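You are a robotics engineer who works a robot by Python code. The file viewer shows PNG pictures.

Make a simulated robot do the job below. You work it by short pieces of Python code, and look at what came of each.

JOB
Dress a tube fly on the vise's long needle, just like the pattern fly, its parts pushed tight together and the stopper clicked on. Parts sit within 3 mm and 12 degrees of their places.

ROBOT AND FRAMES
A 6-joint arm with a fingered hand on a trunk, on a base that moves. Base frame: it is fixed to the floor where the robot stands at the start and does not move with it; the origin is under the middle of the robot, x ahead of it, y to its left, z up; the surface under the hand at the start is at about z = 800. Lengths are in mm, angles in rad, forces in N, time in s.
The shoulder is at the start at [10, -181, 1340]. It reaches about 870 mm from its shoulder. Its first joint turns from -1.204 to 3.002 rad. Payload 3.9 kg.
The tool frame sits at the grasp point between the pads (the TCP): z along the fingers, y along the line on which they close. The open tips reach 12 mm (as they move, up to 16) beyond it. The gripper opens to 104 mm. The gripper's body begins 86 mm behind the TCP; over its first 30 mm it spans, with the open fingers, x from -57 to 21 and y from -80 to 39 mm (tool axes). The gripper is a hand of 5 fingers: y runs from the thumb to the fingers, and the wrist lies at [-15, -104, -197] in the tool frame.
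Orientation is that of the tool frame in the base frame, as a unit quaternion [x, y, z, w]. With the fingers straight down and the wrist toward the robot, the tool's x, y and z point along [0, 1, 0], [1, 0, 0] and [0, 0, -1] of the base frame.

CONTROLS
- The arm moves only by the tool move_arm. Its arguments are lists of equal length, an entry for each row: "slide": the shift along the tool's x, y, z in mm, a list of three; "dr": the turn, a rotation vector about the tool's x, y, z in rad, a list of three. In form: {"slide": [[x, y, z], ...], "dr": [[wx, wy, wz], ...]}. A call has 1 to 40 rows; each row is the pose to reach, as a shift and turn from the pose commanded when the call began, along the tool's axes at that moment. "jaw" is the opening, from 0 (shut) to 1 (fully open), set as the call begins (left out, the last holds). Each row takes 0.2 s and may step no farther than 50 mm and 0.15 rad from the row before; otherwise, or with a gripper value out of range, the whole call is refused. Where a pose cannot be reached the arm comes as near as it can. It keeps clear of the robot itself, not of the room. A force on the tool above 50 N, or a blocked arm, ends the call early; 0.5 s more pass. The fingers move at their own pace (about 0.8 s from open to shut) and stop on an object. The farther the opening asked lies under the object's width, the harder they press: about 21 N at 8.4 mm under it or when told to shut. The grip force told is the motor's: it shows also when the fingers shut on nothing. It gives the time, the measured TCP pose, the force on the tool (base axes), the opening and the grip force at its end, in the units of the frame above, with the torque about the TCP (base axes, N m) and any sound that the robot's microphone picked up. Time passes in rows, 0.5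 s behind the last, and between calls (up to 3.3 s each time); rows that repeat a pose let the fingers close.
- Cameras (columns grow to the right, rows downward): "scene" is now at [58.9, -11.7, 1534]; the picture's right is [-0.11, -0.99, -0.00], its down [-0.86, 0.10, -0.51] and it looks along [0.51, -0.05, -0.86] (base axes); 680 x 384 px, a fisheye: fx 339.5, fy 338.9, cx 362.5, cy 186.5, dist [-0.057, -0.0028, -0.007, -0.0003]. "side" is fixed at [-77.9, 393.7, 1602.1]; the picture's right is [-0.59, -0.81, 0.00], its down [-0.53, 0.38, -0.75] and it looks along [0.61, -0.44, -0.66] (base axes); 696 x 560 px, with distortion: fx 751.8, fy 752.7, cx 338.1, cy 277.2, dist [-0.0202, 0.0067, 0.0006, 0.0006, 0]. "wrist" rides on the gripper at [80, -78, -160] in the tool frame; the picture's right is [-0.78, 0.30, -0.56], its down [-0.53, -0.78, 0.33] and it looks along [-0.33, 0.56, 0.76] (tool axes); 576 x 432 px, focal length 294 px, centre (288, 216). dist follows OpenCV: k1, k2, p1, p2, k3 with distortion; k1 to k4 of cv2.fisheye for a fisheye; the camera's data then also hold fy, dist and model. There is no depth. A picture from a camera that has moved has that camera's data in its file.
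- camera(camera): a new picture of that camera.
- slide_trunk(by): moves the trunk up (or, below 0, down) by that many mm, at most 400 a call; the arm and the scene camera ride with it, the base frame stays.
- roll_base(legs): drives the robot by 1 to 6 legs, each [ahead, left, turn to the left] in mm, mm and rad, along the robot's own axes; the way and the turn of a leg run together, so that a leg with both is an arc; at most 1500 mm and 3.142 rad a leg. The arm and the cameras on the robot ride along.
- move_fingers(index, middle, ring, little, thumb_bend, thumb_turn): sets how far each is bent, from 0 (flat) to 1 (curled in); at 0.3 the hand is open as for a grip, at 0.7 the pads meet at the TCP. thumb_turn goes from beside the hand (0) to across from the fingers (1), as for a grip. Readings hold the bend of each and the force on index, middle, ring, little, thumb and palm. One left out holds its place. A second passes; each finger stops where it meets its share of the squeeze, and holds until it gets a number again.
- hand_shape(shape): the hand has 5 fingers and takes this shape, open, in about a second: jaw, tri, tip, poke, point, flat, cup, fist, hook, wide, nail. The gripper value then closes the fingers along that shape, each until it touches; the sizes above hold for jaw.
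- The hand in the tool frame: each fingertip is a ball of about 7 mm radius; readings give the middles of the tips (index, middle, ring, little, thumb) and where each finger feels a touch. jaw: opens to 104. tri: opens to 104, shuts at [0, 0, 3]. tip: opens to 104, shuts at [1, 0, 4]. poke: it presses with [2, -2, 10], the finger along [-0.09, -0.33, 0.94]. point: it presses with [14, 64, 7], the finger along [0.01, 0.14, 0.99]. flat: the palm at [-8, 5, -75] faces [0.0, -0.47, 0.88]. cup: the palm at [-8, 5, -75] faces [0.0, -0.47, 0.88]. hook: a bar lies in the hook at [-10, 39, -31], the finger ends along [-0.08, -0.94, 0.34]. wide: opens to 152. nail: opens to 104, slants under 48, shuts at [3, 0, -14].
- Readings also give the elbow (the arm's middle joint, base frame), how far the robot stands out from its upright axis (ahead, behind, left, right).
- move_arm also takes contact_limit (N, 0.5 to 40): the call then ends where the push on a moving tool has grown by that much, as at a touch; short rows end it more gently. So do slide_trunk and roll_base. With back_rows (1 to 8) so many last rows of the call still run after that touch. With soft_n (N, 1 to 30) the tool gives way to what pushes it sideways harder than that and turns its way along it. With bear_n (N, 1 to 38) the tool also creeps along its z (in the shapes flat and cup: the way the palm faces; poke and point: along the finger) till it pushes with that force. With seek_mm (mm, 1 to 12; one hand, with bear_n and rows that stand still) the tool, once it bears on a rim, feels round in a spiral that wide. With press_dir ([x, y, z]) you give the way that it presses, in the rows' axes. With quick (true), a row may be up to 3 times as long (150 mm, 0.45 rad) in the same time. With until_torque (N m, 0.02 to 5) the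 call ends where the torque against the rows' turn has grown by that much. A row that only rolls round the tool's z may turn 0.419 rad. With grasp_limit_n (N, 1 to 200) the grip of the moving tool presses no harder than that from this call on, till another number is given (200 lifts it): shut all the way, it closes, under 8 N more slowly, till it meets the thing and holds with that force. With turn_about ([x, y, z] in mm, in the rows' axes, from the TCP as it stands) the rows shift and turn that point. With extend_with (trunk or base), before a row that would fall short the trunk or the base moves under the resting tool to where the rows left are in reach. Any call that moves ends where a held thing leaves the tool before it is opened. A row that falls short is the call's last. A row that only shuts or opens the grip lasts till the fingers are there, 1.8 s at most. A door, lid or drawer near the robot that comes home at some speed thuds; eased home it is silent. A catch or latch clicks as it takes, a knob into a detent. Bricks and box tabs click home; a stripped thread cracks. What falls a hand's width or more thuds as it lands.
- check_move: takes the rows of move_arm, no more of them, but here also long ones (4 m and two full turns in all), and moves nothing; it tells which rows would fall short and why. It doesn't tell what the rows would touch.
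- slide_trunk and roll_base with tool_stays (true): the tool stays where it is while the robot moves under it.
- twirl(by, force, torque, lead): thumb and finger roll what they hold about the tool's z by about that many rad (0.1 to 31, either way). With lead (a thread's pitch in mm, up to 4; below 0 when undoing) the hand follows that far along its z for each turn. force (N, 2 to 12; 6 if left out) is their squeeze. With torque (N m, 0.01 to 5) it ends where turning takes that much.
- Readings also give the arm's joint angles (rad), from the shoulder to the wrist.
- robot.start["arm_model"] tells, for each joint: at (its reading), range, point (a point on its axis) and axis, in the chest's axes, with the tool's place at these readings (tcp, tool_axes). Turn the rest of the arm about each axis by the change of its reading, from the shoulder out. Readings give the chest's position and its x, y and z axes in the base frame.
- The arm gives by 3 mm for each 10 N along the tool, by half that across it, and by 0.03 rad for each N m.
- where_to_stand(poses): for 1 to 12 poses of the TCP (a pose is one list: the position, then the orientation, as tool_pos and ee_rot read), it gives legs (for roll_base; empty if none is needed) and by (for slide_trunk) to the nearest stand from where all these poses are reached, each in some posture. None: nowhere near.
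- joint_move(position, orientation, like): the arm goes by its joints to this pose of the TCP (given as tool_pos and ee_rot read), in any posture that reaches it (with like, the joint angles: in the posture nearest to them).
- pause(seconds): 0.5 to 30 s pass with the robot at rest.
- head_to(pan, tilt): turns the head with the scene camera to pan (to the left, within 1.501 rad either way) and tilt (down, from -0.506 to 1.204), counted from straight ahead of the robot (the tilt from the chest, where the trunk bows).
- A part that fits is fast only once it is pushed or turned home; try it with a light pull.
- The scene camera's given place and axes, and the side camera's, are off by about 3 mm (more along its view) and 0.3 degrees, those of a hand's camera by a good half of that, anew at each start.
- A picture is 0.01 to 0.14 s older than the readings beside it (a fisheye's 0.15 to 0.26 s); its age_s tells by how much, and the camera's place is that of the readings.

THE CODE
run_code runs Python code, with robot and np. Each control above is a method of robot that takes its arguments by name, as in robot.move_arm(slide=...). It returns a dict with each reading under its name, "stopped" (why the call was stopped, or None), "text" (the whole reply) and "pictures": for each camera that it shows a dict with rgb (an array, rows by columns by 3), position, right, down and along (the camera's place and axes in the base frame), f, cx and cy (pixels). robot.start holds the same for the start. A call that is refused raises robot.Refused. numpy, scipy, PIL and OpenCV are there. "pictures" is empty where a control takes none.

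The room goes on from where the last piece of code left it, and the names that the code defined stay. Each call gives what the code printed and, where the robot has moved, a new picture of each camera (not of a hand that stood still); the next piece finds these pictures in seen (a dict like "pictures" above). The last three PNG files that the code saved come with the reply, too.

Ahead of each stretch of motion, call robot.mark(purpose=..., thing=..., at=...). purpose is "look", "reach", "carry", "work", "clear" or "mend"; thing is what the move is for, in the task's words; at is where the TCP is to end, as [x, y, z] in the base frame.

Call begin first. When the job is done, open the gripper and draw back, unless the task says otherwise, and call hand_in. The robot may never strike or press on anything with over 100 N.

Request:
begin()

```text
The code runs in /workdir/runs/start0.
time: 0.0
tool_pos: [463.8, -212.0, 1173.7]
ee_rot: [0.707, 0.707, 0.0, -0.001]
force: [-0.3, 0.1, -0.9]
moment: [0.01, 0.0, 0.01]
grip_width: 103.7
grip_force: 0.1
shape: jaw
bend: [0.3, 0.3, 0.3, 0.3, 0.3, 0.97]
finger forces: [0.0, 0.0, 0.1, 0.0, 0.0, 0.0]
fingertips: [[5.4, 58.2, 2.7], [-11.8, 58.9, 3.9], [-28.4, 58.7, 0.4], [-42.7, 57.0, -18.9], [-0.1, -59.4, 1.2]]
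joint angles: [0.654, 0.501, 0.0, 2.07, -2.583, 2.012, -2.887]
elbow: [209.2, -341.6, 1130.0]
trunk travel left (down, up): [-442.0, 15.0]
robot x, y, heading: [-3.9, -1.8, 0.001]
stands out: [539.0, 284.0, 284.0, 414.0]
chest position: [-29.7, -3.7, 1339.4]
chest axes: [[1.0, 0.0, -0.0019], [0.0, 1.0, 0.0028], [0.0019, -0.0028, 1.0]]
head pan, tilt: [-0.112, 1.035]
at 0 s; pictures: scene, wrist, side
```

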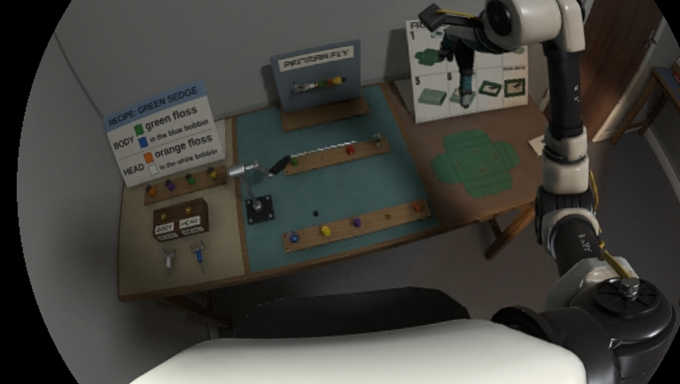

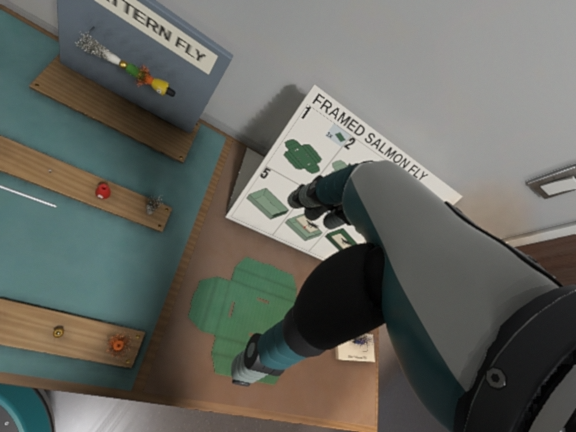

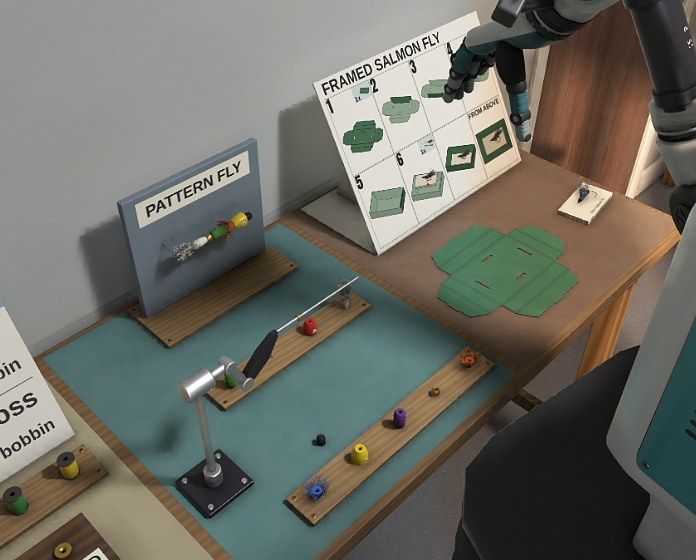

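```python
from PIL import Image
import cv2, os
print(robot.start.keys())
for k,v in robot.start.items():
    if k not in('pictures','text'): print(k, v)
P=robot.start['pictures']
for k,p in P.items():
    print(k,{a:b for a,b in p.items() if a!='rgb'})
def crop(p,x0,y0,x1,y1,s,name):
    im=p['rgb'] if isinstance(p,dict) else p
    c=cv2.resize(np.ascontiguousarray(im[y0:y1,x0:x1]),None,fx=s,fy=s,interpolation=cv2.INTER_CUBIC)
    Image.fromarray(c).save(name)
crop(P['side'],150,190,280,280,8,'a.png')
crop(P['wrist'],60,10,200,120,8,'b.png')
crop(P['side'],170,260,510,530,4,'c.png')
```

```text
dict_keys(['stopped', 'text', 'time', 'tool_pos', 'ee_rot', 'force', 'moment', 'grip_width', 'grip_force', 'shape', 'bend', 'finger forces', 'fingertips', 'joint angles', 'elbow', 'trunk travel left (down, up)', 'robot x, y, heading', 'stands out', 'chest position', 'chest axes', 'head pan, tilt', 'pictures', 'arm_model'])
stopped None
time 0.0
tool_pos [463.8, -212.0, 1173.7]
ee_rot [0.707, 0.707, 0.0, -0.001]
force [-0.3, 0.1, -0.9]
moment [0.01, 0.0, 0.01]
grip_width 103.7
grip_force 0.1
shape jaw
bend [0.3, 0.3, 0.3, 0.3, 0.3, 0.97]
finger forces [0.0, 0.0, 0.1, 0.0, 0.0, 0.0]
fingertips [[5.4, 58.2, 2.7], [-11.8, 58.9, 3.9], [-28.4, 58.7, 0.4], [-42.7, 57.0, -18.9], [-0.1, -59.4, 1.2]]
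joint angles [0.654, 0.501, 0.0, 2.07, -2.583, 2.012, -2.887]
elbow [209.2, -341.6, 1130.0]
trunk travel left (down, up) [-442.0, 15.0]
robot x, y, heading [-3.9, -1.8, 0.001]
stands out [539.0, 284.0, 284.0, 414.0]
chest position [-29.7, -3.7, 1339.4]
chest axes [[1.0, 0.0, -0.0019], [0.0, 1.0, 0.0028], [0.0019, -0.0028, 1.0]]
head pan, tilt [-0.112, 1.035]
arm_model {'at': [0.65537, 0.50126, 0.0, 2.06961, -2.58274, 2.01236, -2.88608], 'range': [[-1.15192, 2.96706], [-0.40143, 2.56563], [0.0, 0.0], [0.03491, 2.51327], [-2.86234, 2.86234], [-2.00713, 2.00713], [-3.00197, 3.00197]], 'point': [[38.7, -107.9, 1.4], [38.7, -177.6, 1.6], [91.9, -225.5, -67.3], [239.5, -337.2, -209.7], [307.5, -327.3, -135.0], [385.7, -219.7, 34.1], [418.8, -219.9, -9.8]], 'axis': [[0.0, -1.0, 0.0028], [-0.7923, -0.0017, -0.6102], [0.0, 0.0, 0.0], [-0.2932, -0.8759, 0.3831], [0.4397, 0.2323, 0.8676], [-0.2015, 0.9669, -0.1568], [0.6034, -0.0036, -0.7974]], 'slides': [False, False, False, False, False, False, False], 'tcp': [490.5, -205.6, -163.0], 'tool_axes': [[0.0001, 1.0, -0.0044], [1.0, -0.0001, 0.002], [0.002, -0.0044, -1.0]]}
scene {'position': array([  58.9,  -11.7, 1534. ]), 'right': array([-0.1106, -0.9939, -0.0025]), 'down': array([-0.8553,  0.0965, -0.5091]), 'along': array([ 0.5062, -0.0541, -0.8607]), 'f': 339.5, 'cx': 362.5, 'cy': 186.5, 'fy': 338.9, 'dist': array([-0.057 , -0.0028, -0.007 , -0.0003]), 'model': 'fisheye', 'age_s': 0.21}
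wrist {'position': array([ 386.3, -131.5, 1332.2]), 'right': array([ 0.2981, -0.7764,  0.5553]), 'down': array([-0.7769, -0.5353, -0.3314]), 'along': array([ 0.5545, -0.3327, -0.7627]), 'f': 294.2, 'cx': 288.0, 'cy': 216.0, 'age_s': 0.132}
side {'position': array([ -77.9,  393.7, 1602.1]), 'right': array([-0.5857, -0.8105,  0.    ]), 'down': array([-0.5316,  0.3841, -0.7549]), 'along': array([ 0.6119, -0.4421, -0.6558]), 'f': 751.8, 'cx': 338.1, 'cy': 277.2, 'fy': 752.7, 'dist': array([-0.0202,  0.0067,  0.0006,  0.0006,  0.    ]), 'model': 'radial', 'age_s': 0.126}
at 0 s; pictures: a.png, b.png, c.png
```

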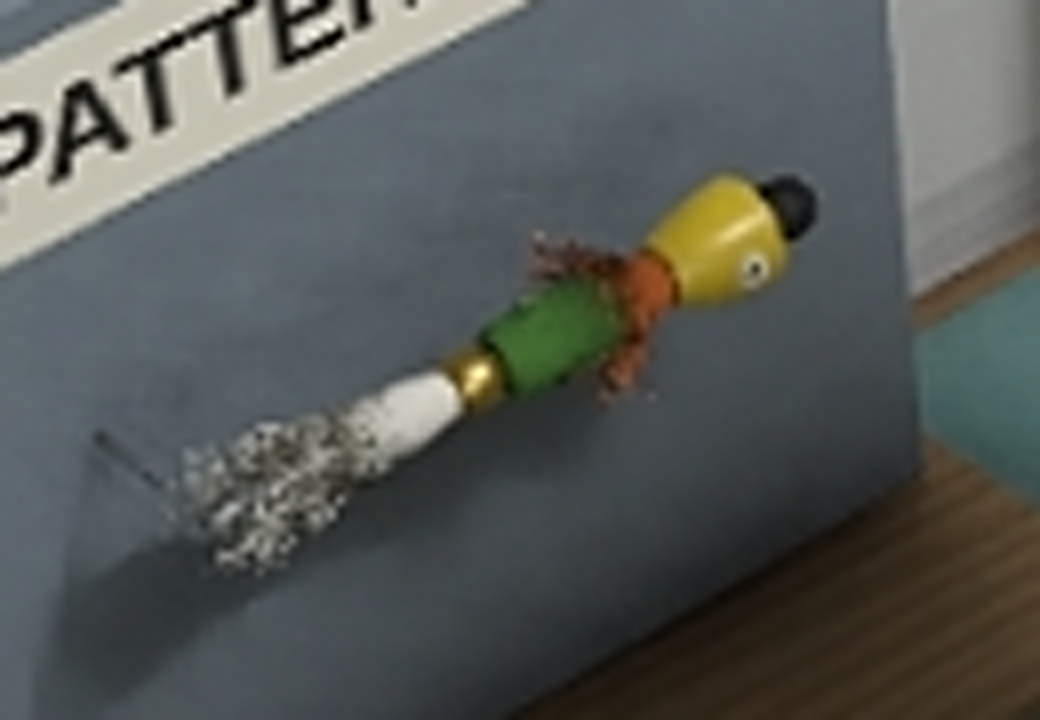

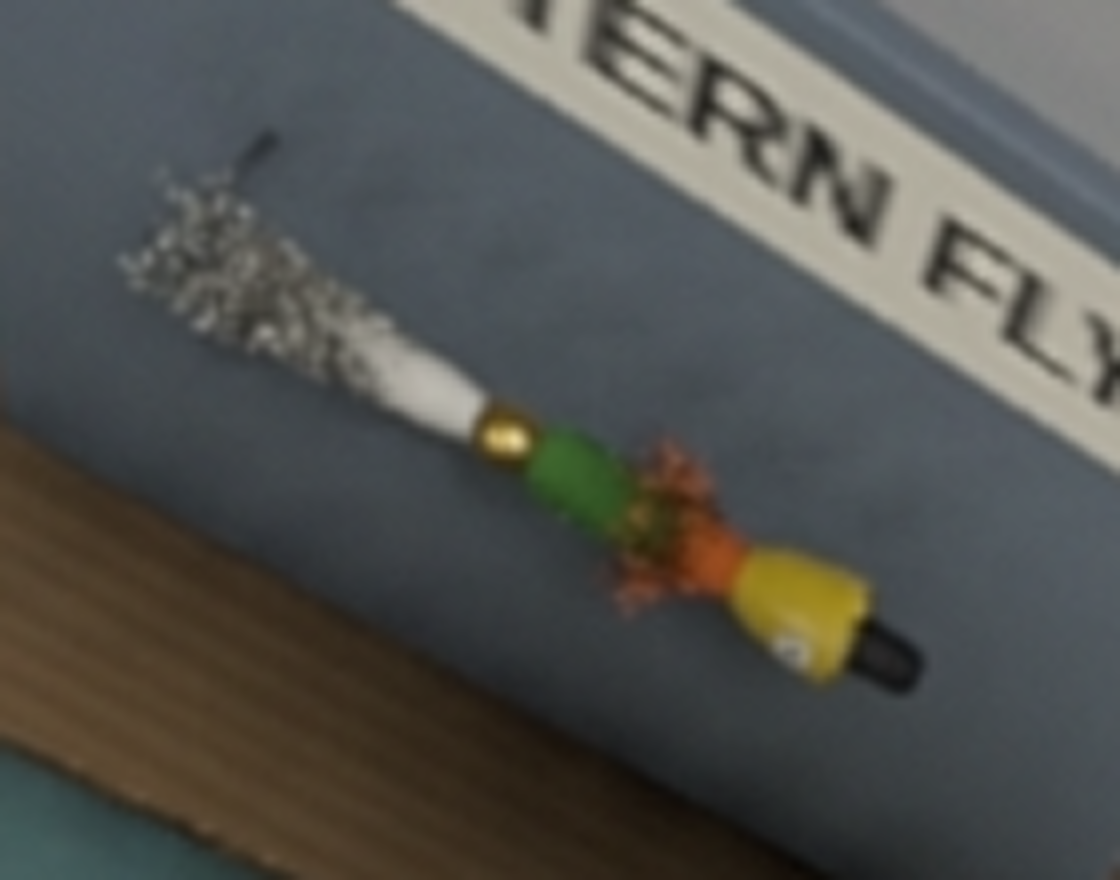

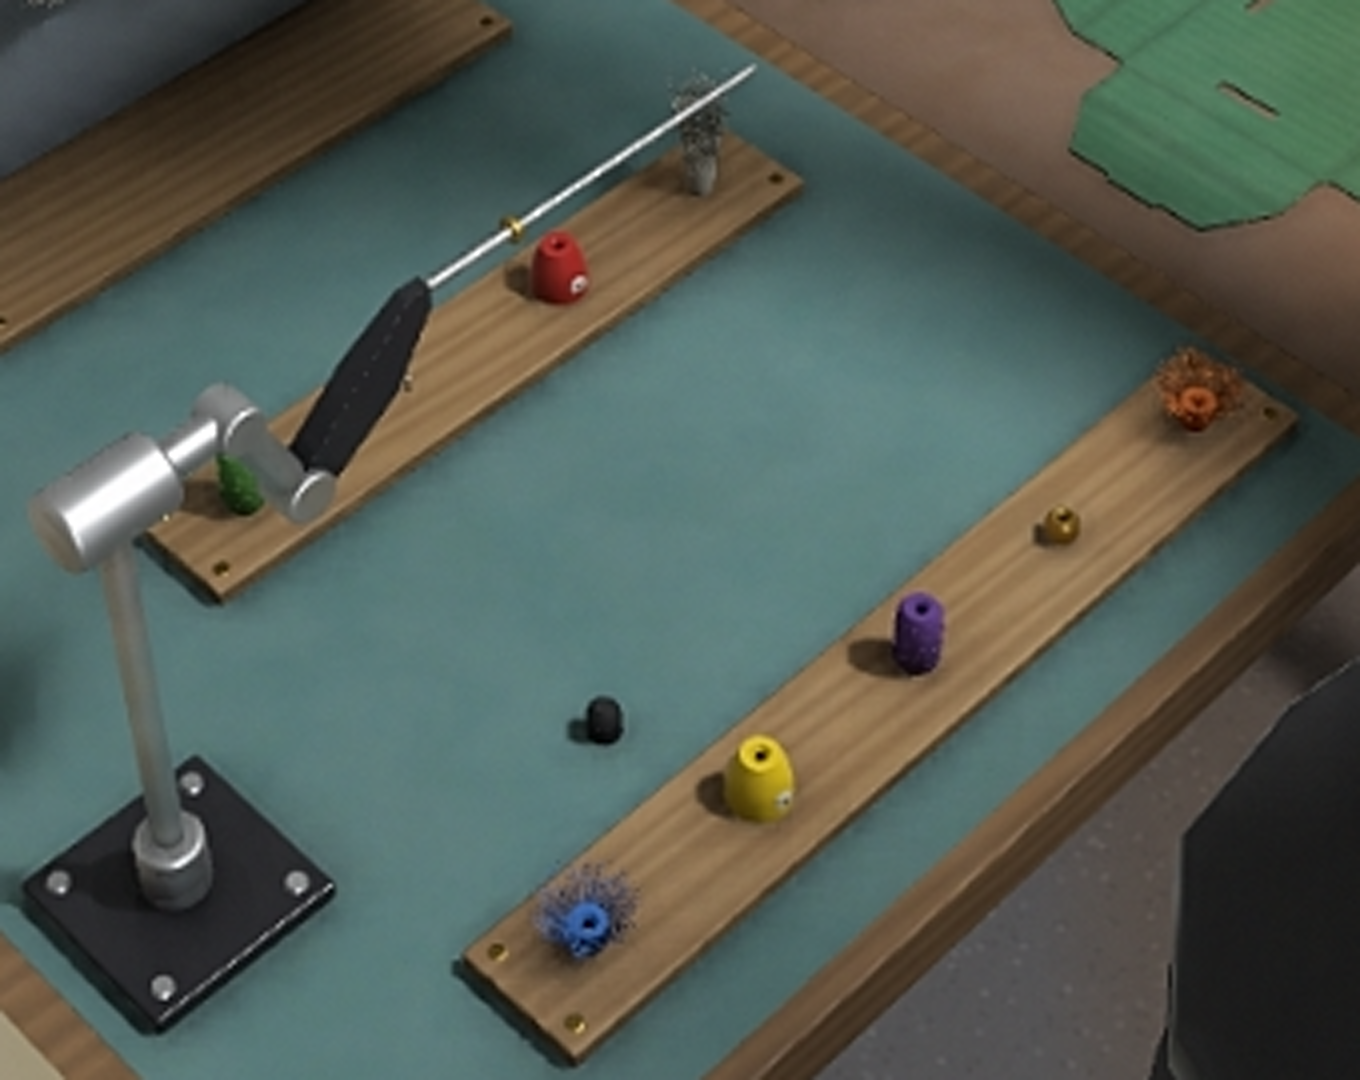

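```python
def cam(name,n=1):
    ims=[]
    for i in range(n):
        r=robot.camera(camera=name)
        p=r['pictures'][name]; ims.append(p['rgb'].astype(np.float32))
    p=dict(p); p['rgbf']=np.mean(ims,0); p['rgb']=np.clip(p['rgbf']+.5,0,255).astype(np.uint8); p['all']=ims
    return p
S0=cam('side',6); C0=cam('scene',6); W0=cam('wrist',6)
for p in (S0,C0,W0): print(np.std(p['all'],0).mean(), p['position'])
def gcrop(p,x0,y0,x1,y1,s,name=None,gain=1.0,gamma=1.0,pts=None,step=10):
    im=p['rgbf'] if (isinstance(p,dict) and 'rgbf' in p) else (p['rgb'] if isinstance(p,dict) else p)
    x0=max(0,int(x0));y0=max(0,int(y0));x1=min(im.shape[1],int(x1));y1=min(im.shape[0],int(y1))
    c=cv2.resize(np.ascontiguousarray(im[y0:y1,x0:x1]).astype(np.float32),None,fx=s,fy=s,interpolation=cv2.INTER_CUBIC)
    c=np.clip(255*(np.clip(c*gain,0,255)/255)**gamma,0,255).astype(np.uint8).copy()
    for x in range((x0+step-1)//step*step,x1,step):
        X=int((x-x0+.5)*s); cv2.line(c,(X,0),(X,8),(255,255,0),1); cv2.putText(c,str(x),(X-12,20),0,0.4,(255,255,0),1)
    for y in range((y0+step-1)//step*step,y1,step):
        Y=int((y-y0+.5)*s); cv2.line(c,(0,Y),(8,Y),(255,255,0),1); cv2.putText(c,str(y),(10,Y+4),0,0.4,(255,255,0),1)
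    if pts is not None:
        for q in pts:
            col=(255,0,255) if len(q)<3 else q[2]
            cv2.circle(c,(int(round((q[0]-x0+.5)*s)),int(round((q[1]-y0+.5)*s))),2,col,-1)
    if name: Image.fromarray(c).save(name)
    return c
gcrop(C0,220,120,440,260,6,'a.png',gain=1.6)
gcrop(W0,0,140,180,370,5,'b.png',gain=1.4)
gcrop(S0,290,395,420,510,10,'c.png',gain=1.2,gamma=.8)
```

```text
0.66286486 [ -77.9  393.7 1602.1]
0.6458371 [  58.9  -11.7 1534. ]
4.0203376 [ 386.3 -131.5 1332.2]
at 0 s; pictures: a.png, b.png, c.png
```

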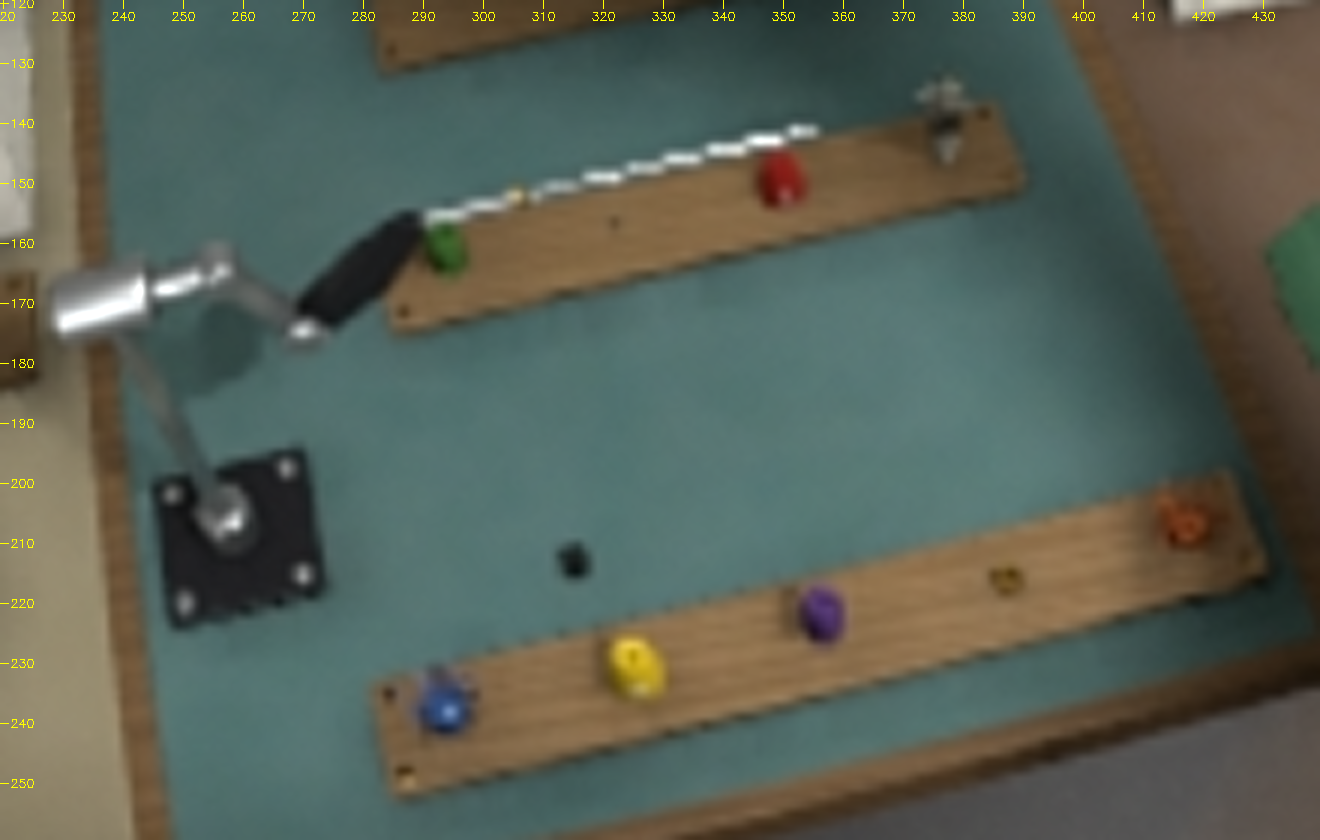

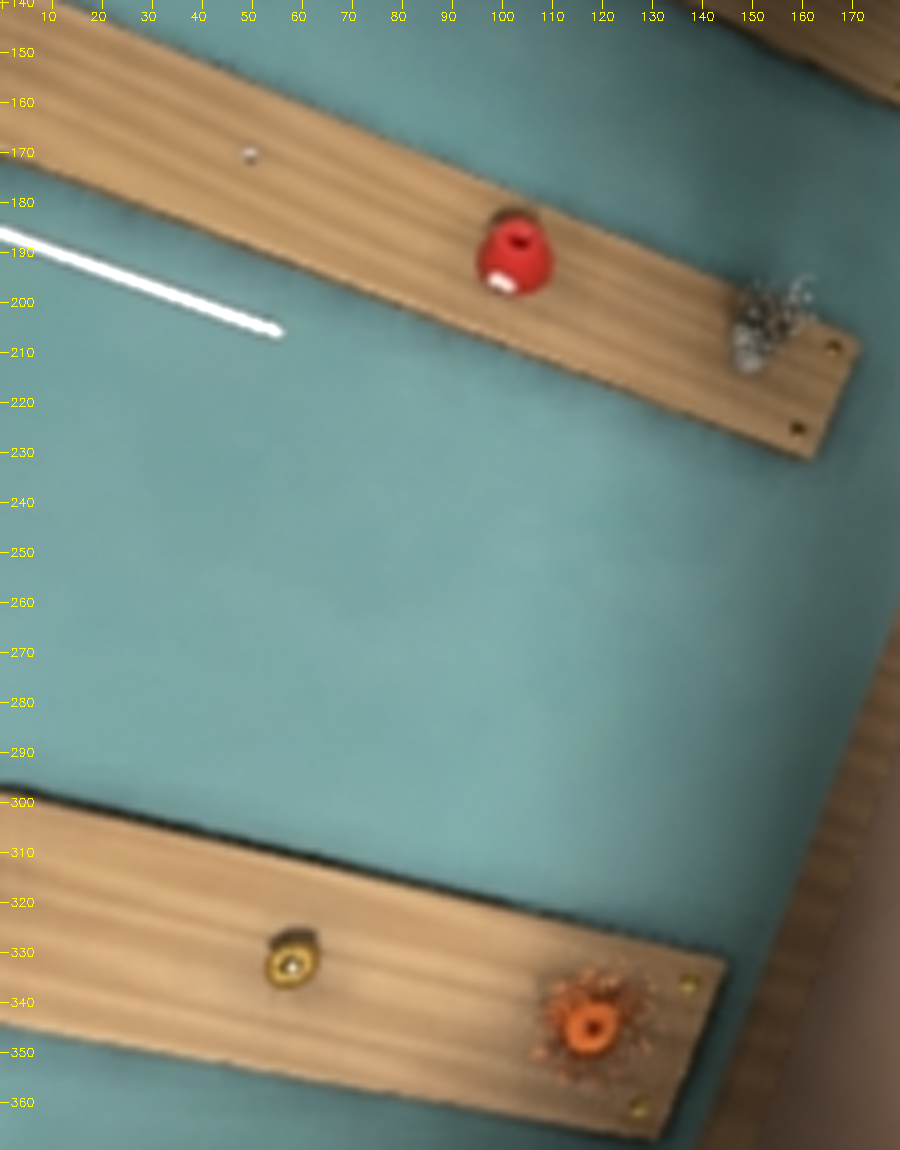

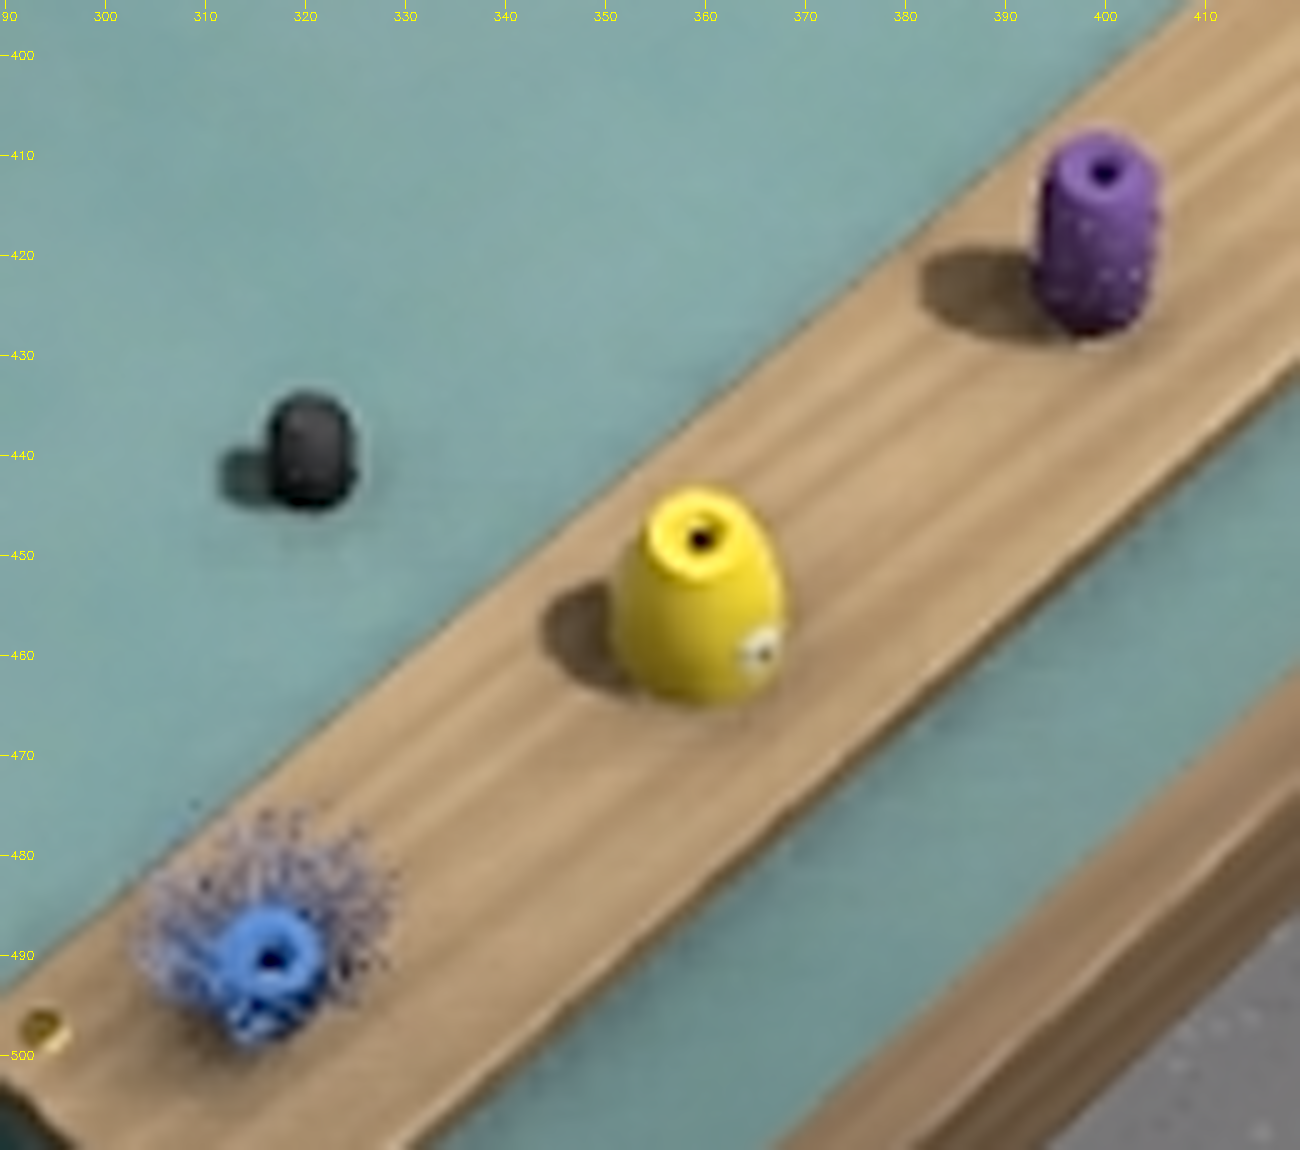

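```python
gcrop(S0,265,265,385,355,10,'a.png',gain=1.2,gamma=.8)
gcrop(S0,415,335,505,410,12,'b.png',gain=1.2,gamma=.8)
gcrop(S0,195,350,285,420,12,'c.png',gain=1.2,gamma=.8)
```

```text
at 0 s; pictures: a.png, b.png, c.png
```

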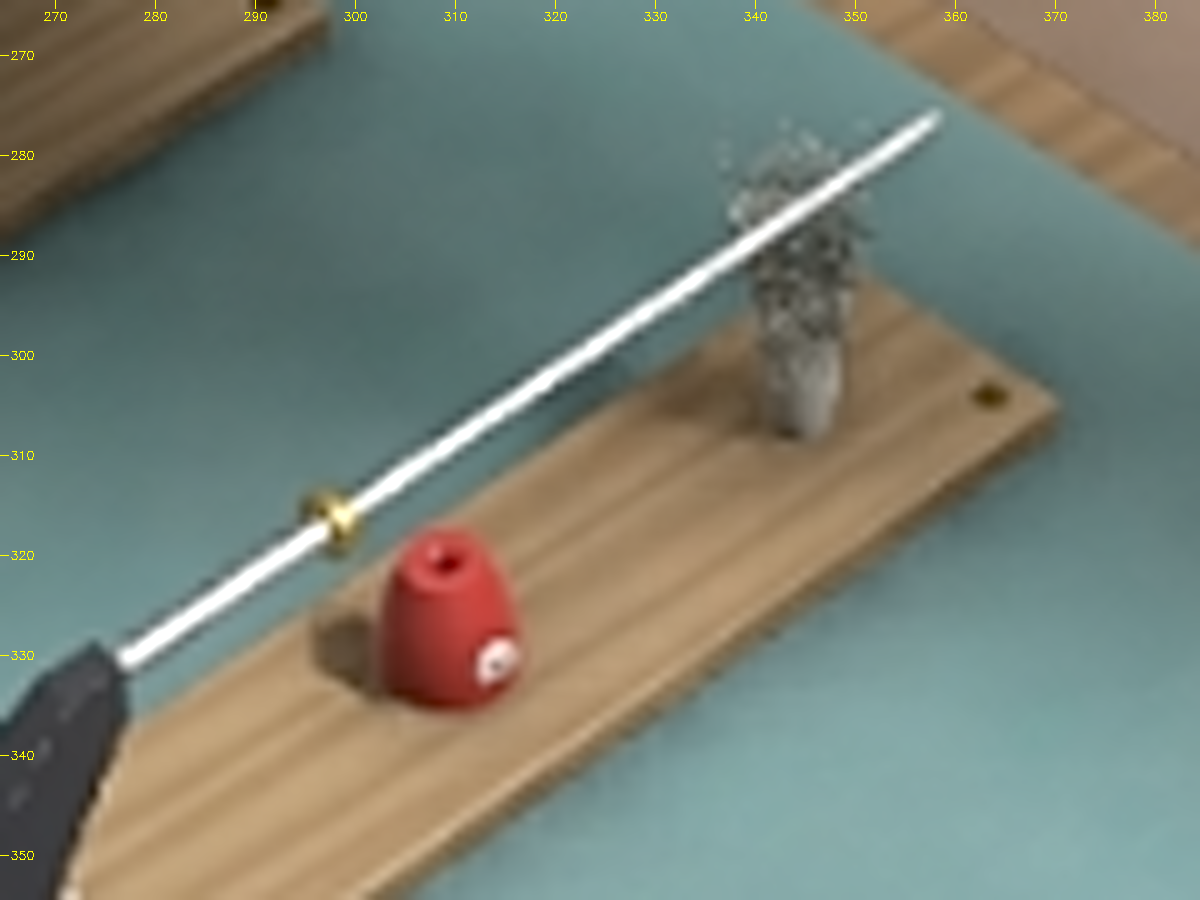

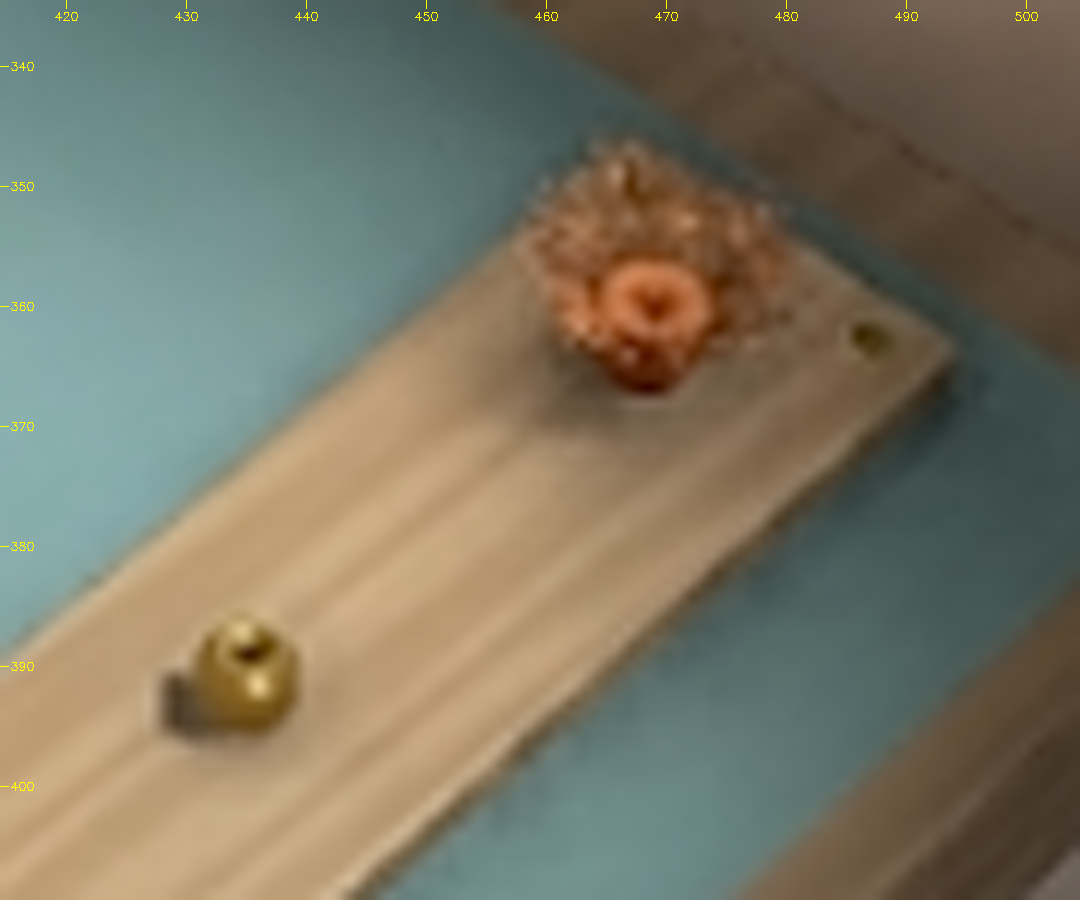

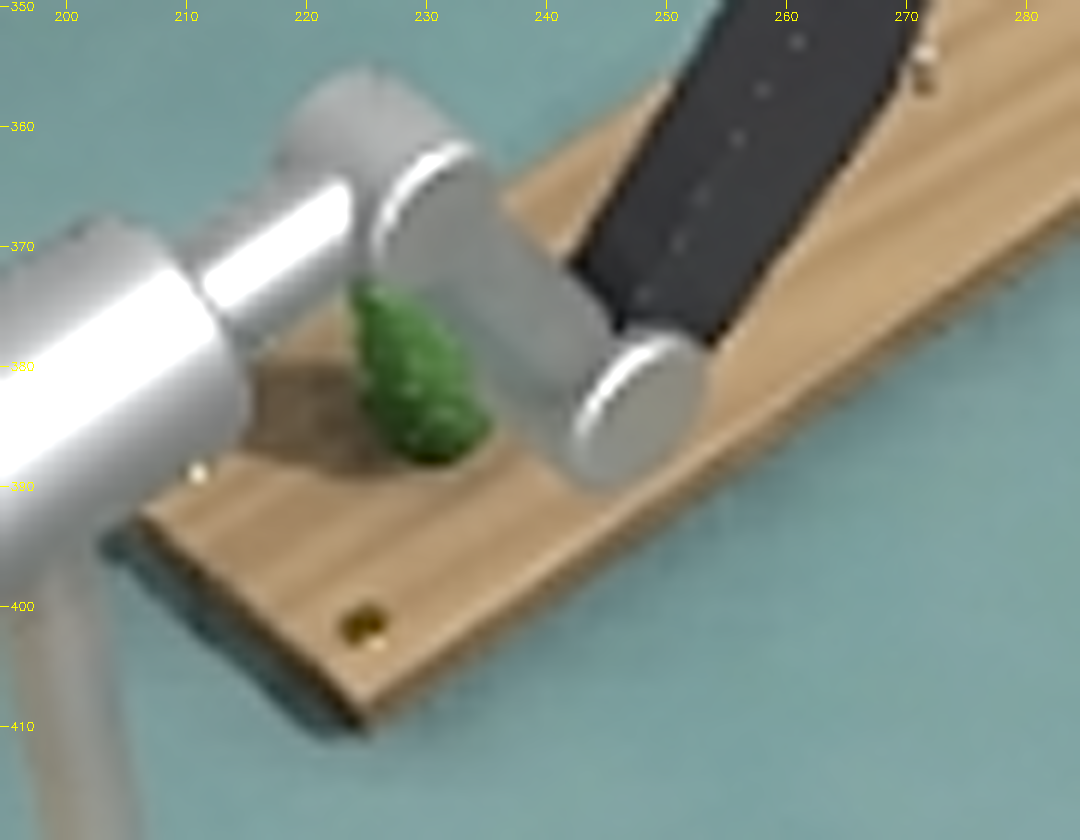

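```python
from scipy.spatial.transform import Rotation as Rot
from scipy.optimize import least_squares
np.set_printoptions(precision=2,suppress=True,linewidth=160)
def camR(p):
    M=np.array([p['right'],p['down'],p['along']],float)
    U,_,Vt=np.linalg.svd(M); return U@Vt
def projc(p,Xc):
    Xc=np.atleast_2d(Xc); x=Xc[:,0]/Xc[:,2]; y=Xc[:,1]/Xc[:,2]
    m=p.get('model'); fy=p.get('fy',p['f'])
    if m=='fisheye':
        r=np.hypot(x,y)+1e-12; t=np.arctan(r); k=p['dist']
        td=t*(1+k[0]*t**2+k[1]*t**4+k[2]*t**6+k[3]*t**8); x=x*td/r; y=y*td/r
    elif m=='radial':
        k1,k2,p1,p2,k3=p['dist']; r2=x*x+y*y; f=1+k1*r2+k2*r2**2+k3*r2**3
        x,y=x*f+2*p1*x*y+p2*(r2+2*x*x), y*f+p1*(r2+2*y*y)+2*p2*x*y
    return np.stack([p['f']*x+p['cx'],fy*y+p['cy']],1)
def proj(p,X):
    X=np.asarray(X,float); u=projc(p,(np.atleast_2d(X)-p['position'])@camR(p).T)
    return u[0] if X.ndim==1 else u
def ray(p,uv):
    f=lambda q: projc(p,np.array([q[0],q[1],1.]))[0]-uv
    q=least_squares(f,[(uv[0]-p['cx'])/p['f'],(uv[1]-p['cy'])/p['f']]).x
    d=camR(p).T@np.array([q[0],q[1],1.]); return d/np.linalg.norm(d)
def onz(p,uv,z):
    d=ray(p,np.array(uv,float)); return p['position']+d*(z-p['position'][2])/d[2]
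def tri(obs):
    A=np.zeros((3,3));b=np.zeros(3)
    for p,uv in obs:
        d=ray(p,np.array(uv,float)); M=np.eye(3)-np.outer(d,d); A+=M;b+=M@p['position']
    X=np.linalg.solve(A,b)
    return X,[proj(p,X)-uv for p,uv in obs]
F={
'tip':[(S0,(358.3,276.0)),(C0,(355.7,141.0)),(W0,(56.2,206.2))],
'collar':[(S0,(297.6,316.5)),(C0,(305.7,152.2))],
'root':[(S0,(276.7,330.6)),(C0,(290,155.6))],
'red':[(S0,(309.2,320.4)),(W0,(103.5,188))],
'bead':[(S0,(435.2,388.2)),(C0,(387.2,215.6)),(W0,(57.8,332.5))],
'orange':[(S0,(469.1,359.6)),(C0,(417.3,206.6)),(W0,(118.1,345.1))],
'yellow':[(S0,(359.4,447.8)),(C0,(324.8,228.8))],
'stop':[(S0,(320.6,439.7)),(C0,(315.1,213))],
'scr1':[(S0,(363.5,304.1)),(W0,(159.2,225.1))],
'scr2':[(S0,(487,362.8)),(W0,(127.5,361.4)),(C0,(426.7,211.8))],
'scr3':[(S0,(224.8,401.6)),(C0,(286.7,171.4))],
'scr4':[(S0,(293.8,497.4)),(C0,(284.4,235))],
'scr5':[(W0,(166.4,209)),(C0,(383.5,138.4))],
'pin':[(S0,(271.5,354)),(W0,(49.6,170.6)),(C0,(321.9,156))],
'tail':[(S0,(344.3,306)),(W0,(149.3,211)),(C0,(377.5,144.8))],
'green':[(S0,(230,384.5)),(C0,(294.3,162.5))],
}
for k,o in F.items():
    X,e=tri(o); print(k,X,np.array(e).ravel())
```

```text
tip [487.48 -44.67 985.67] [-0.94 -1.65  0.33  1.35  0.01 -0.56]
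collar [470.18  58.57 987.29] [-1.34 -1.91  0.33  1.31]
root [465.52  90.93 987.06] [-1.55 -2.23  0.37  1.5 ]
red [591.36 -36.34 828.59] [-0.57 -0.37 -0.04  0.63]
bead [ 391.73 -106.51  819.06] [-1.21 -1.05  0.66  0.88 -0.48 -0.34]
orange [ 404.31 -180.7   819.91] [-1.39 -1.97  0.46  1.62 -0.03 -0.66]
yellow [368.81  40.65 829.44] [-1.59 -1.67  0.39  1.18]
stop [422.19  63.13 806.45] [-1.73 -1.97  0.41  1.34]
scr1 [ 591.99 -137.19  805.99] [-0.93 -0.46 -0.    0.92]
scr2 [ 390.83 -203.7   811.32] [-1.57 -2.35 -0.43 -1.2   0.82  1.96]
scr3 [549.13 132.99 808.34] [-1.54 -2.12  0.34  1.31]
scr4 [370.36 138.95 808.36] [-2.03 -2.28  0.47  1.47]
scr5 [ 619.83 -130.04  822.42] [-0.33 -0.55  0.38  0.16]
pin [579.94  37.73 816.16] [-1.01 -2.    0.08 -0.93  0.41  1.66]
tail [ 606.06 -110.61  809.05] [-0.9  -1.98  0.61  0.1  -0.25  1.4 ]
green [572.68 112.25 809.12] [-2.05 -2.91  0.45  1.81]
at 0 s; pictures: none, as the robot has not moved
```

```python
AM=robot.start['arm_model']
q0=np.array(AM['at']); rng=np.array(AM['range']); pts_=np.array(AM['point']); axs_=np.array(AM['axis'])
Tax=np.array(AM['tool_axes']).T; U,_,Vt=np.linalg.svd(Tax); Tax=U@Vt
chest_p=np.array(robot.start['chest position']); chest_R=np.array(robot.start['chest axes']).T
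def fk(q,cp=None,links=False):
    cp=chest_p if cp is None else cp
    R=np.eye(3); t=np.zeros(3); L=[]
    for i in range(7):
        L.append(cp+chest_R@(R@pts_[i]+t))
        if i==2: continue
        Ri=Rot.from_rotvec(axs_[i]/np.linalg.norm(axs_[i])*(q[i]-q0[i])).as_matrix()
        t=R@(pts_[i]-Ri@pts_[i])+t; R=R@Ri
    p=cp+chest_R@(R@np.array(AM['tcp'])+t); Rt=chest_R@R@Tax
    return (p,Rt,L) if links else (p,Rt)
IDX=[0,1,3,4,5,6]
def ik(p,R,qi,cp=None,bound=True):
    def f(x):
        q=np.zeros(7);q[IDX]=x; a,B=fk(q,cp)
        return np.r_[a-p,300*Rot.from_matrix(B@R.T).as_rotvec()]
    x0=np.array(qi)[IDX]
    if bound:
        x0=np.clip(x0,rng[IDX,0]+1e-3,rng[IDX,1]-1e-3); s=least_squares(f,x0,bounds=(rng[IDX,0],rng[IDX,1]))
    else: s=least_squares(f,x0)
    q=np.zeros(7);q[IDX]=s.x; return q,np.linalg.norm(s.fun)
print(fk(q0))
n=np.array([487.48-465.52,-44.67-90.93,0]); n/=np.linalg.norm(n); up=np.array([0,0,1.]); m=np.cross(up,n); print(n,m)
def Rtilt(th,yaw=0):
    # tool y along m, tool z leaning by th towards the vise side (-n)
    th=np.radians(th); z=-n*np.sin(th)-up*np.cos(th); y=m; x=np.cross(y,z)
    return Rot.from_rotvec([0,0,np.radians(yaw)]).as_matrix()@np.array([x,y,z]).T
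parts={'tail':(606,-111,820),'bead':(392,-106,814),'green':(573,112,820),'orange':(404,-181,815),'yellow':(369,41,820),'stop':(422,63,807)}
for th in (30,45,60):
    for k,p in parts.items():
        q,e=ik(np.array(p),Rtilt(th),q0); print(th,k,q,round(e,1))
for th in (0,-30,-45,-60):
    for k,p in {'tip':np.array([487,-45,986])+20*n,'collar':np.array([470,58,986])}.items():
        q,e=ik(p,Rtilt(th),q0); print(th,k,q,round(e,1), fk(q,links=True)[2][3])
```

```text
(array([ 460.49, -208.84, 1174.89]), array([[ 0.,  1.,  0.],
       [ 1., -0., -0.],
       [-0.,  0., -1.]]))
[ 0.16 -0.99  0.  ] [ 0.99  0.16 -0.  ]
30 tail [ 0.44  0.09  0.    1.1  -2.71  0.93 -3.  ] 108.6
30 bead [-0.15  0.27  0.    1.76 -2.48  1.   -3.  ] 71.1
30 green [ 0.57 -0.23  0.    0.73 -2.86  0.7  -3.  ] 66.9
30 orange [-0.15  0.46  0.    1.71 -2.33  0.93 -3.  ] 78.7
30 yellow [-0.13 -0.13  0.    1.74 -2.82  1.09 -3.  ] 85.6
30 stop [ 0.03 -0.19  0.    1.5  -2.86  1.   -3.  ] 83.7
45 tail [ 0.41  0.15  0.    1.09 -2.43  0.94 -3.  ] 128.0
45 bead [-0.14  0.3   0.    1.67 -2.24  0.97 -3.  ] 91.1
45 green [ 0.48 -0.23  0.    0.86 -2.75  0.74 -3.  ] 86.7
45 orange [-0.13  0.47  0.    1.63 -2.1   0.93 -3.  ] 104.1
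45 yellow [-0.14 -0.07  0.    1.7  -2.56  1.06 -3.  ] 87.9
45 stop [ 0.01 -0.15  0.    1.48 -2.65  0.99 -3.  ] 91.2
60 tail [ 0.39  0.18  0.    1.04 -2.18  0.94 -3.  ] 149.8
60 bead [-0.13  0.31  0.    1.58 -2.02  0.96 -3.  ] 116.7
60 green [ 0.42 -0.19  0.    0.92 -2.49  0.78 -3.  ] 115.9
60 orange [-0.11  0.46  0.    1.54 -1.89  0.94 -3.  ] 131.8
60 yellow [-0.14 -0.03  0.    1.62 -2.31  1.02 -3.  ] 104.2
60 stop [ 0.01 -0.1   0.    1.44 -2.4   0.97 -3.  ] 110.0
0 tip [ 0.25  0.13  0.    1.96 -2.86  1.55 -3.  ] 79.7 [ 118.29 -223.45 1029.43]
0 collar [ 0.28 -0.06  0.    1.89 -2.86  1.58 -3.  ] 138.0 [ 127.29 -160.81 1030.54]
-30 tip [ 0.08  0.39  0.    2.24 -2.86  1.49 -3.  ] 192.0 [  62.42 -308.08 1037.91]
-30 collar [ 0.15  0.16  0.    2.19 -2.86  1.63 -3.  ] 261.7 [  87.22 -235.57 1022.03]
-45 tip [-0.03  0.6   0.    2.37 -2.86  1.4  -3.  ] 242.4 [  29.19 -369.51 1067.27]
-45 collar [-0.02  0.4   0.    2.42 -2.86  1.51 -3.  ] 316.4 [  32.53 -311.09 1035.4 ]
-60 tip [-0.1   0.83  0.    2.47 -2.86  1.34 -3.  ] 288.8 [  15.9  -425.4  1115.01]
-60 collar [-0.12  0.66  0.    2.51 -2.86  1.35 -3.  ] 363.8 [   6.07 -384.1  1077.17]
at 0 s; pictures: none, as the robot has not moved
```

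```python
rs=np.random.RandomState(0)
def allik(p,R,cp=None,N=14):
    sols=[];best=(None,1e9)
    for i in range(N):
        qi=rng[:,0]+rs.rand(7)*(rng[:,1]-rng[:,0]); qi[0]=rs.uniform(-.5,1.2); qi[1]=rs.uniform(0,1.2); qi[3]=rs.uniform(.8,2)
        q,e=ik(np.array(p,float),R,qi,cp)
        if e<best[1]: best=(q,e)
        if e<.5 and not any(np.abs(q-s).max()<.05 for s in sols): sols.append(q)
    return sols,best
import time; t0=time.time()
for th in (45,):
    for k,p in parts.items():
        s,b=allik(p,Rtilt(th),N=8); print(th,k,s if s else ('none',b))
for th in (-30,-45):
    for k,p in {'tip':np.array([487,-45,986])+20*n,'collar':np.array([470,58,986])}.items():
        s,b=allik(p,Rtilt(th),N=8); print(th,k,s if s else ('none',b))
print(time.time()-t0)
```

```text
45 tail ('none', (array([ 0.84,  0.1 ,  0.  ,  0.36,  1.16, -0.91, -0.57]), np.float64(6.774007995014844)))
45 bead [array([-0.1 ,  0.15,  0.  ,  1.69,  0.99, -1.04, -0.1 ]), array([-0.06,  0.27,  0.  ,  1.29, -1.79,  0.91,  2.62])]
45 green [array([ 0.64, -0.29,  0.  ,  0.65,  0.7 , -0.7 , -0.2 ]), array([ 0.75, -0.19,  0.  ,  0.08, -1.75,  0.53,  2.18])]
45 orange [array([-0.05,  0.36,  0.  ,  1.59,  1.23, -1.02, -0.16]), array([-0.01,  0.4 ,  0.  ,  1.15, -1.61,  0.96,  2.5 ])]
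45 yellow [array([-0.14, -0.06,  0.  ,  1.44, -2.19,  0.87,  2.75]), array([-0.16, -0.32,  0.  ,  1.74,  0.56, -1.08, -0.17])]
45 stop [array([ 0.01, -0.32,  0.  ,  1.5 ,  0.56, -0.99, -0.16]), array([ 0.04, -0.1 ,  0.  ,  1.2 , -2.2 ,  0.82,  2.7 ])]
-30 tip ('none', (array([ 0.35, -0.4 ,  0.  ,  1.61, -0.57, -1.27, -0.37]), np.float64(103.1565398081679)))
-30 collar ('none', (array([ 0.26, -0.4 ,  0.  ,  1.78,  2.68,  1.34,  2.67]), np.float64(118.04141528771095)))
-45 tip ('none', (array([ 0.16, -0.4 ,  0.  ,  1.89,  2.4 ,  1.16,  2.53]), np.float64(61.17581936745729)))
-45 collar ('none', (array([ 0.24, -0.4 ,  0.  ,  1.74,  2.55,  1.19,  2.56]), np.float64(157.24503438004066)))
8.311002016067505
at 0 s; pictures: none, as the robot has not moved
```

```python
robot.mark(purpose="reach",thing="tail of the tube fly",at=[606,-111,820])
r=robot.hand_shape(shape='tip'); print(r['text'])
S1=cam('side',2); W1=cam('wrist',3); C1=cam('scene',2)
gcrop(S1,410,0,600,160,6,'a.png',gain=1.3,gamma=.8)
gcrop(C1,0,0,680,384,2,'b.png',gain=2,gamma=.7,step=50)
```

```text
time: 0.9
tool_pos: [463.8, -212.4, 1174.1]
ee_rot: [0.707, 0.707, 0.0, -0.001]
force: [-0.5, -0.4, 0.2]
moment: [0.02, 0.02, -0.03]
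grip_width: 103.0
grip_force: 0.1
shape: tip
bend: [0.31, 0.9, 0.93, 0.92, 0.3, 0.97]
finger forces: [0.0, 0.0, 0.1, 0.1, 0.1, 0.0]
fingertips: [[1.2, 59.0, 2.9], [-9.5, -4.0, -42.6], [-25.5, -7.4, -51.8], [-36.6, -7.4, -56.0], [-0.1, -59.4, 1.2]]
joint angles: [0.656, 0.503, 0.0, 2.068, -2.581, 2.012, -2.885]
elbow: [214.1, -341.3, 1129.6]
trunk travel left (down, up): [-442.0, 15.0]
robot x, y, heading: [-3.9, -1.8, 0.001]
stands out: [530.0, 284.0, 284.0, 414.0]
chest position: [-29.7, -3.7, 1339.4]
chest axes: [[1.0, 0.0, -0.0019], [0.0, 1.0, 0.0028], [0.0019, -0.0028, 1.0]]
head pan, tilt: [-0.112, 1.035]
at 1 s; pictures: scene, wrist, side, a.png, b.png
```

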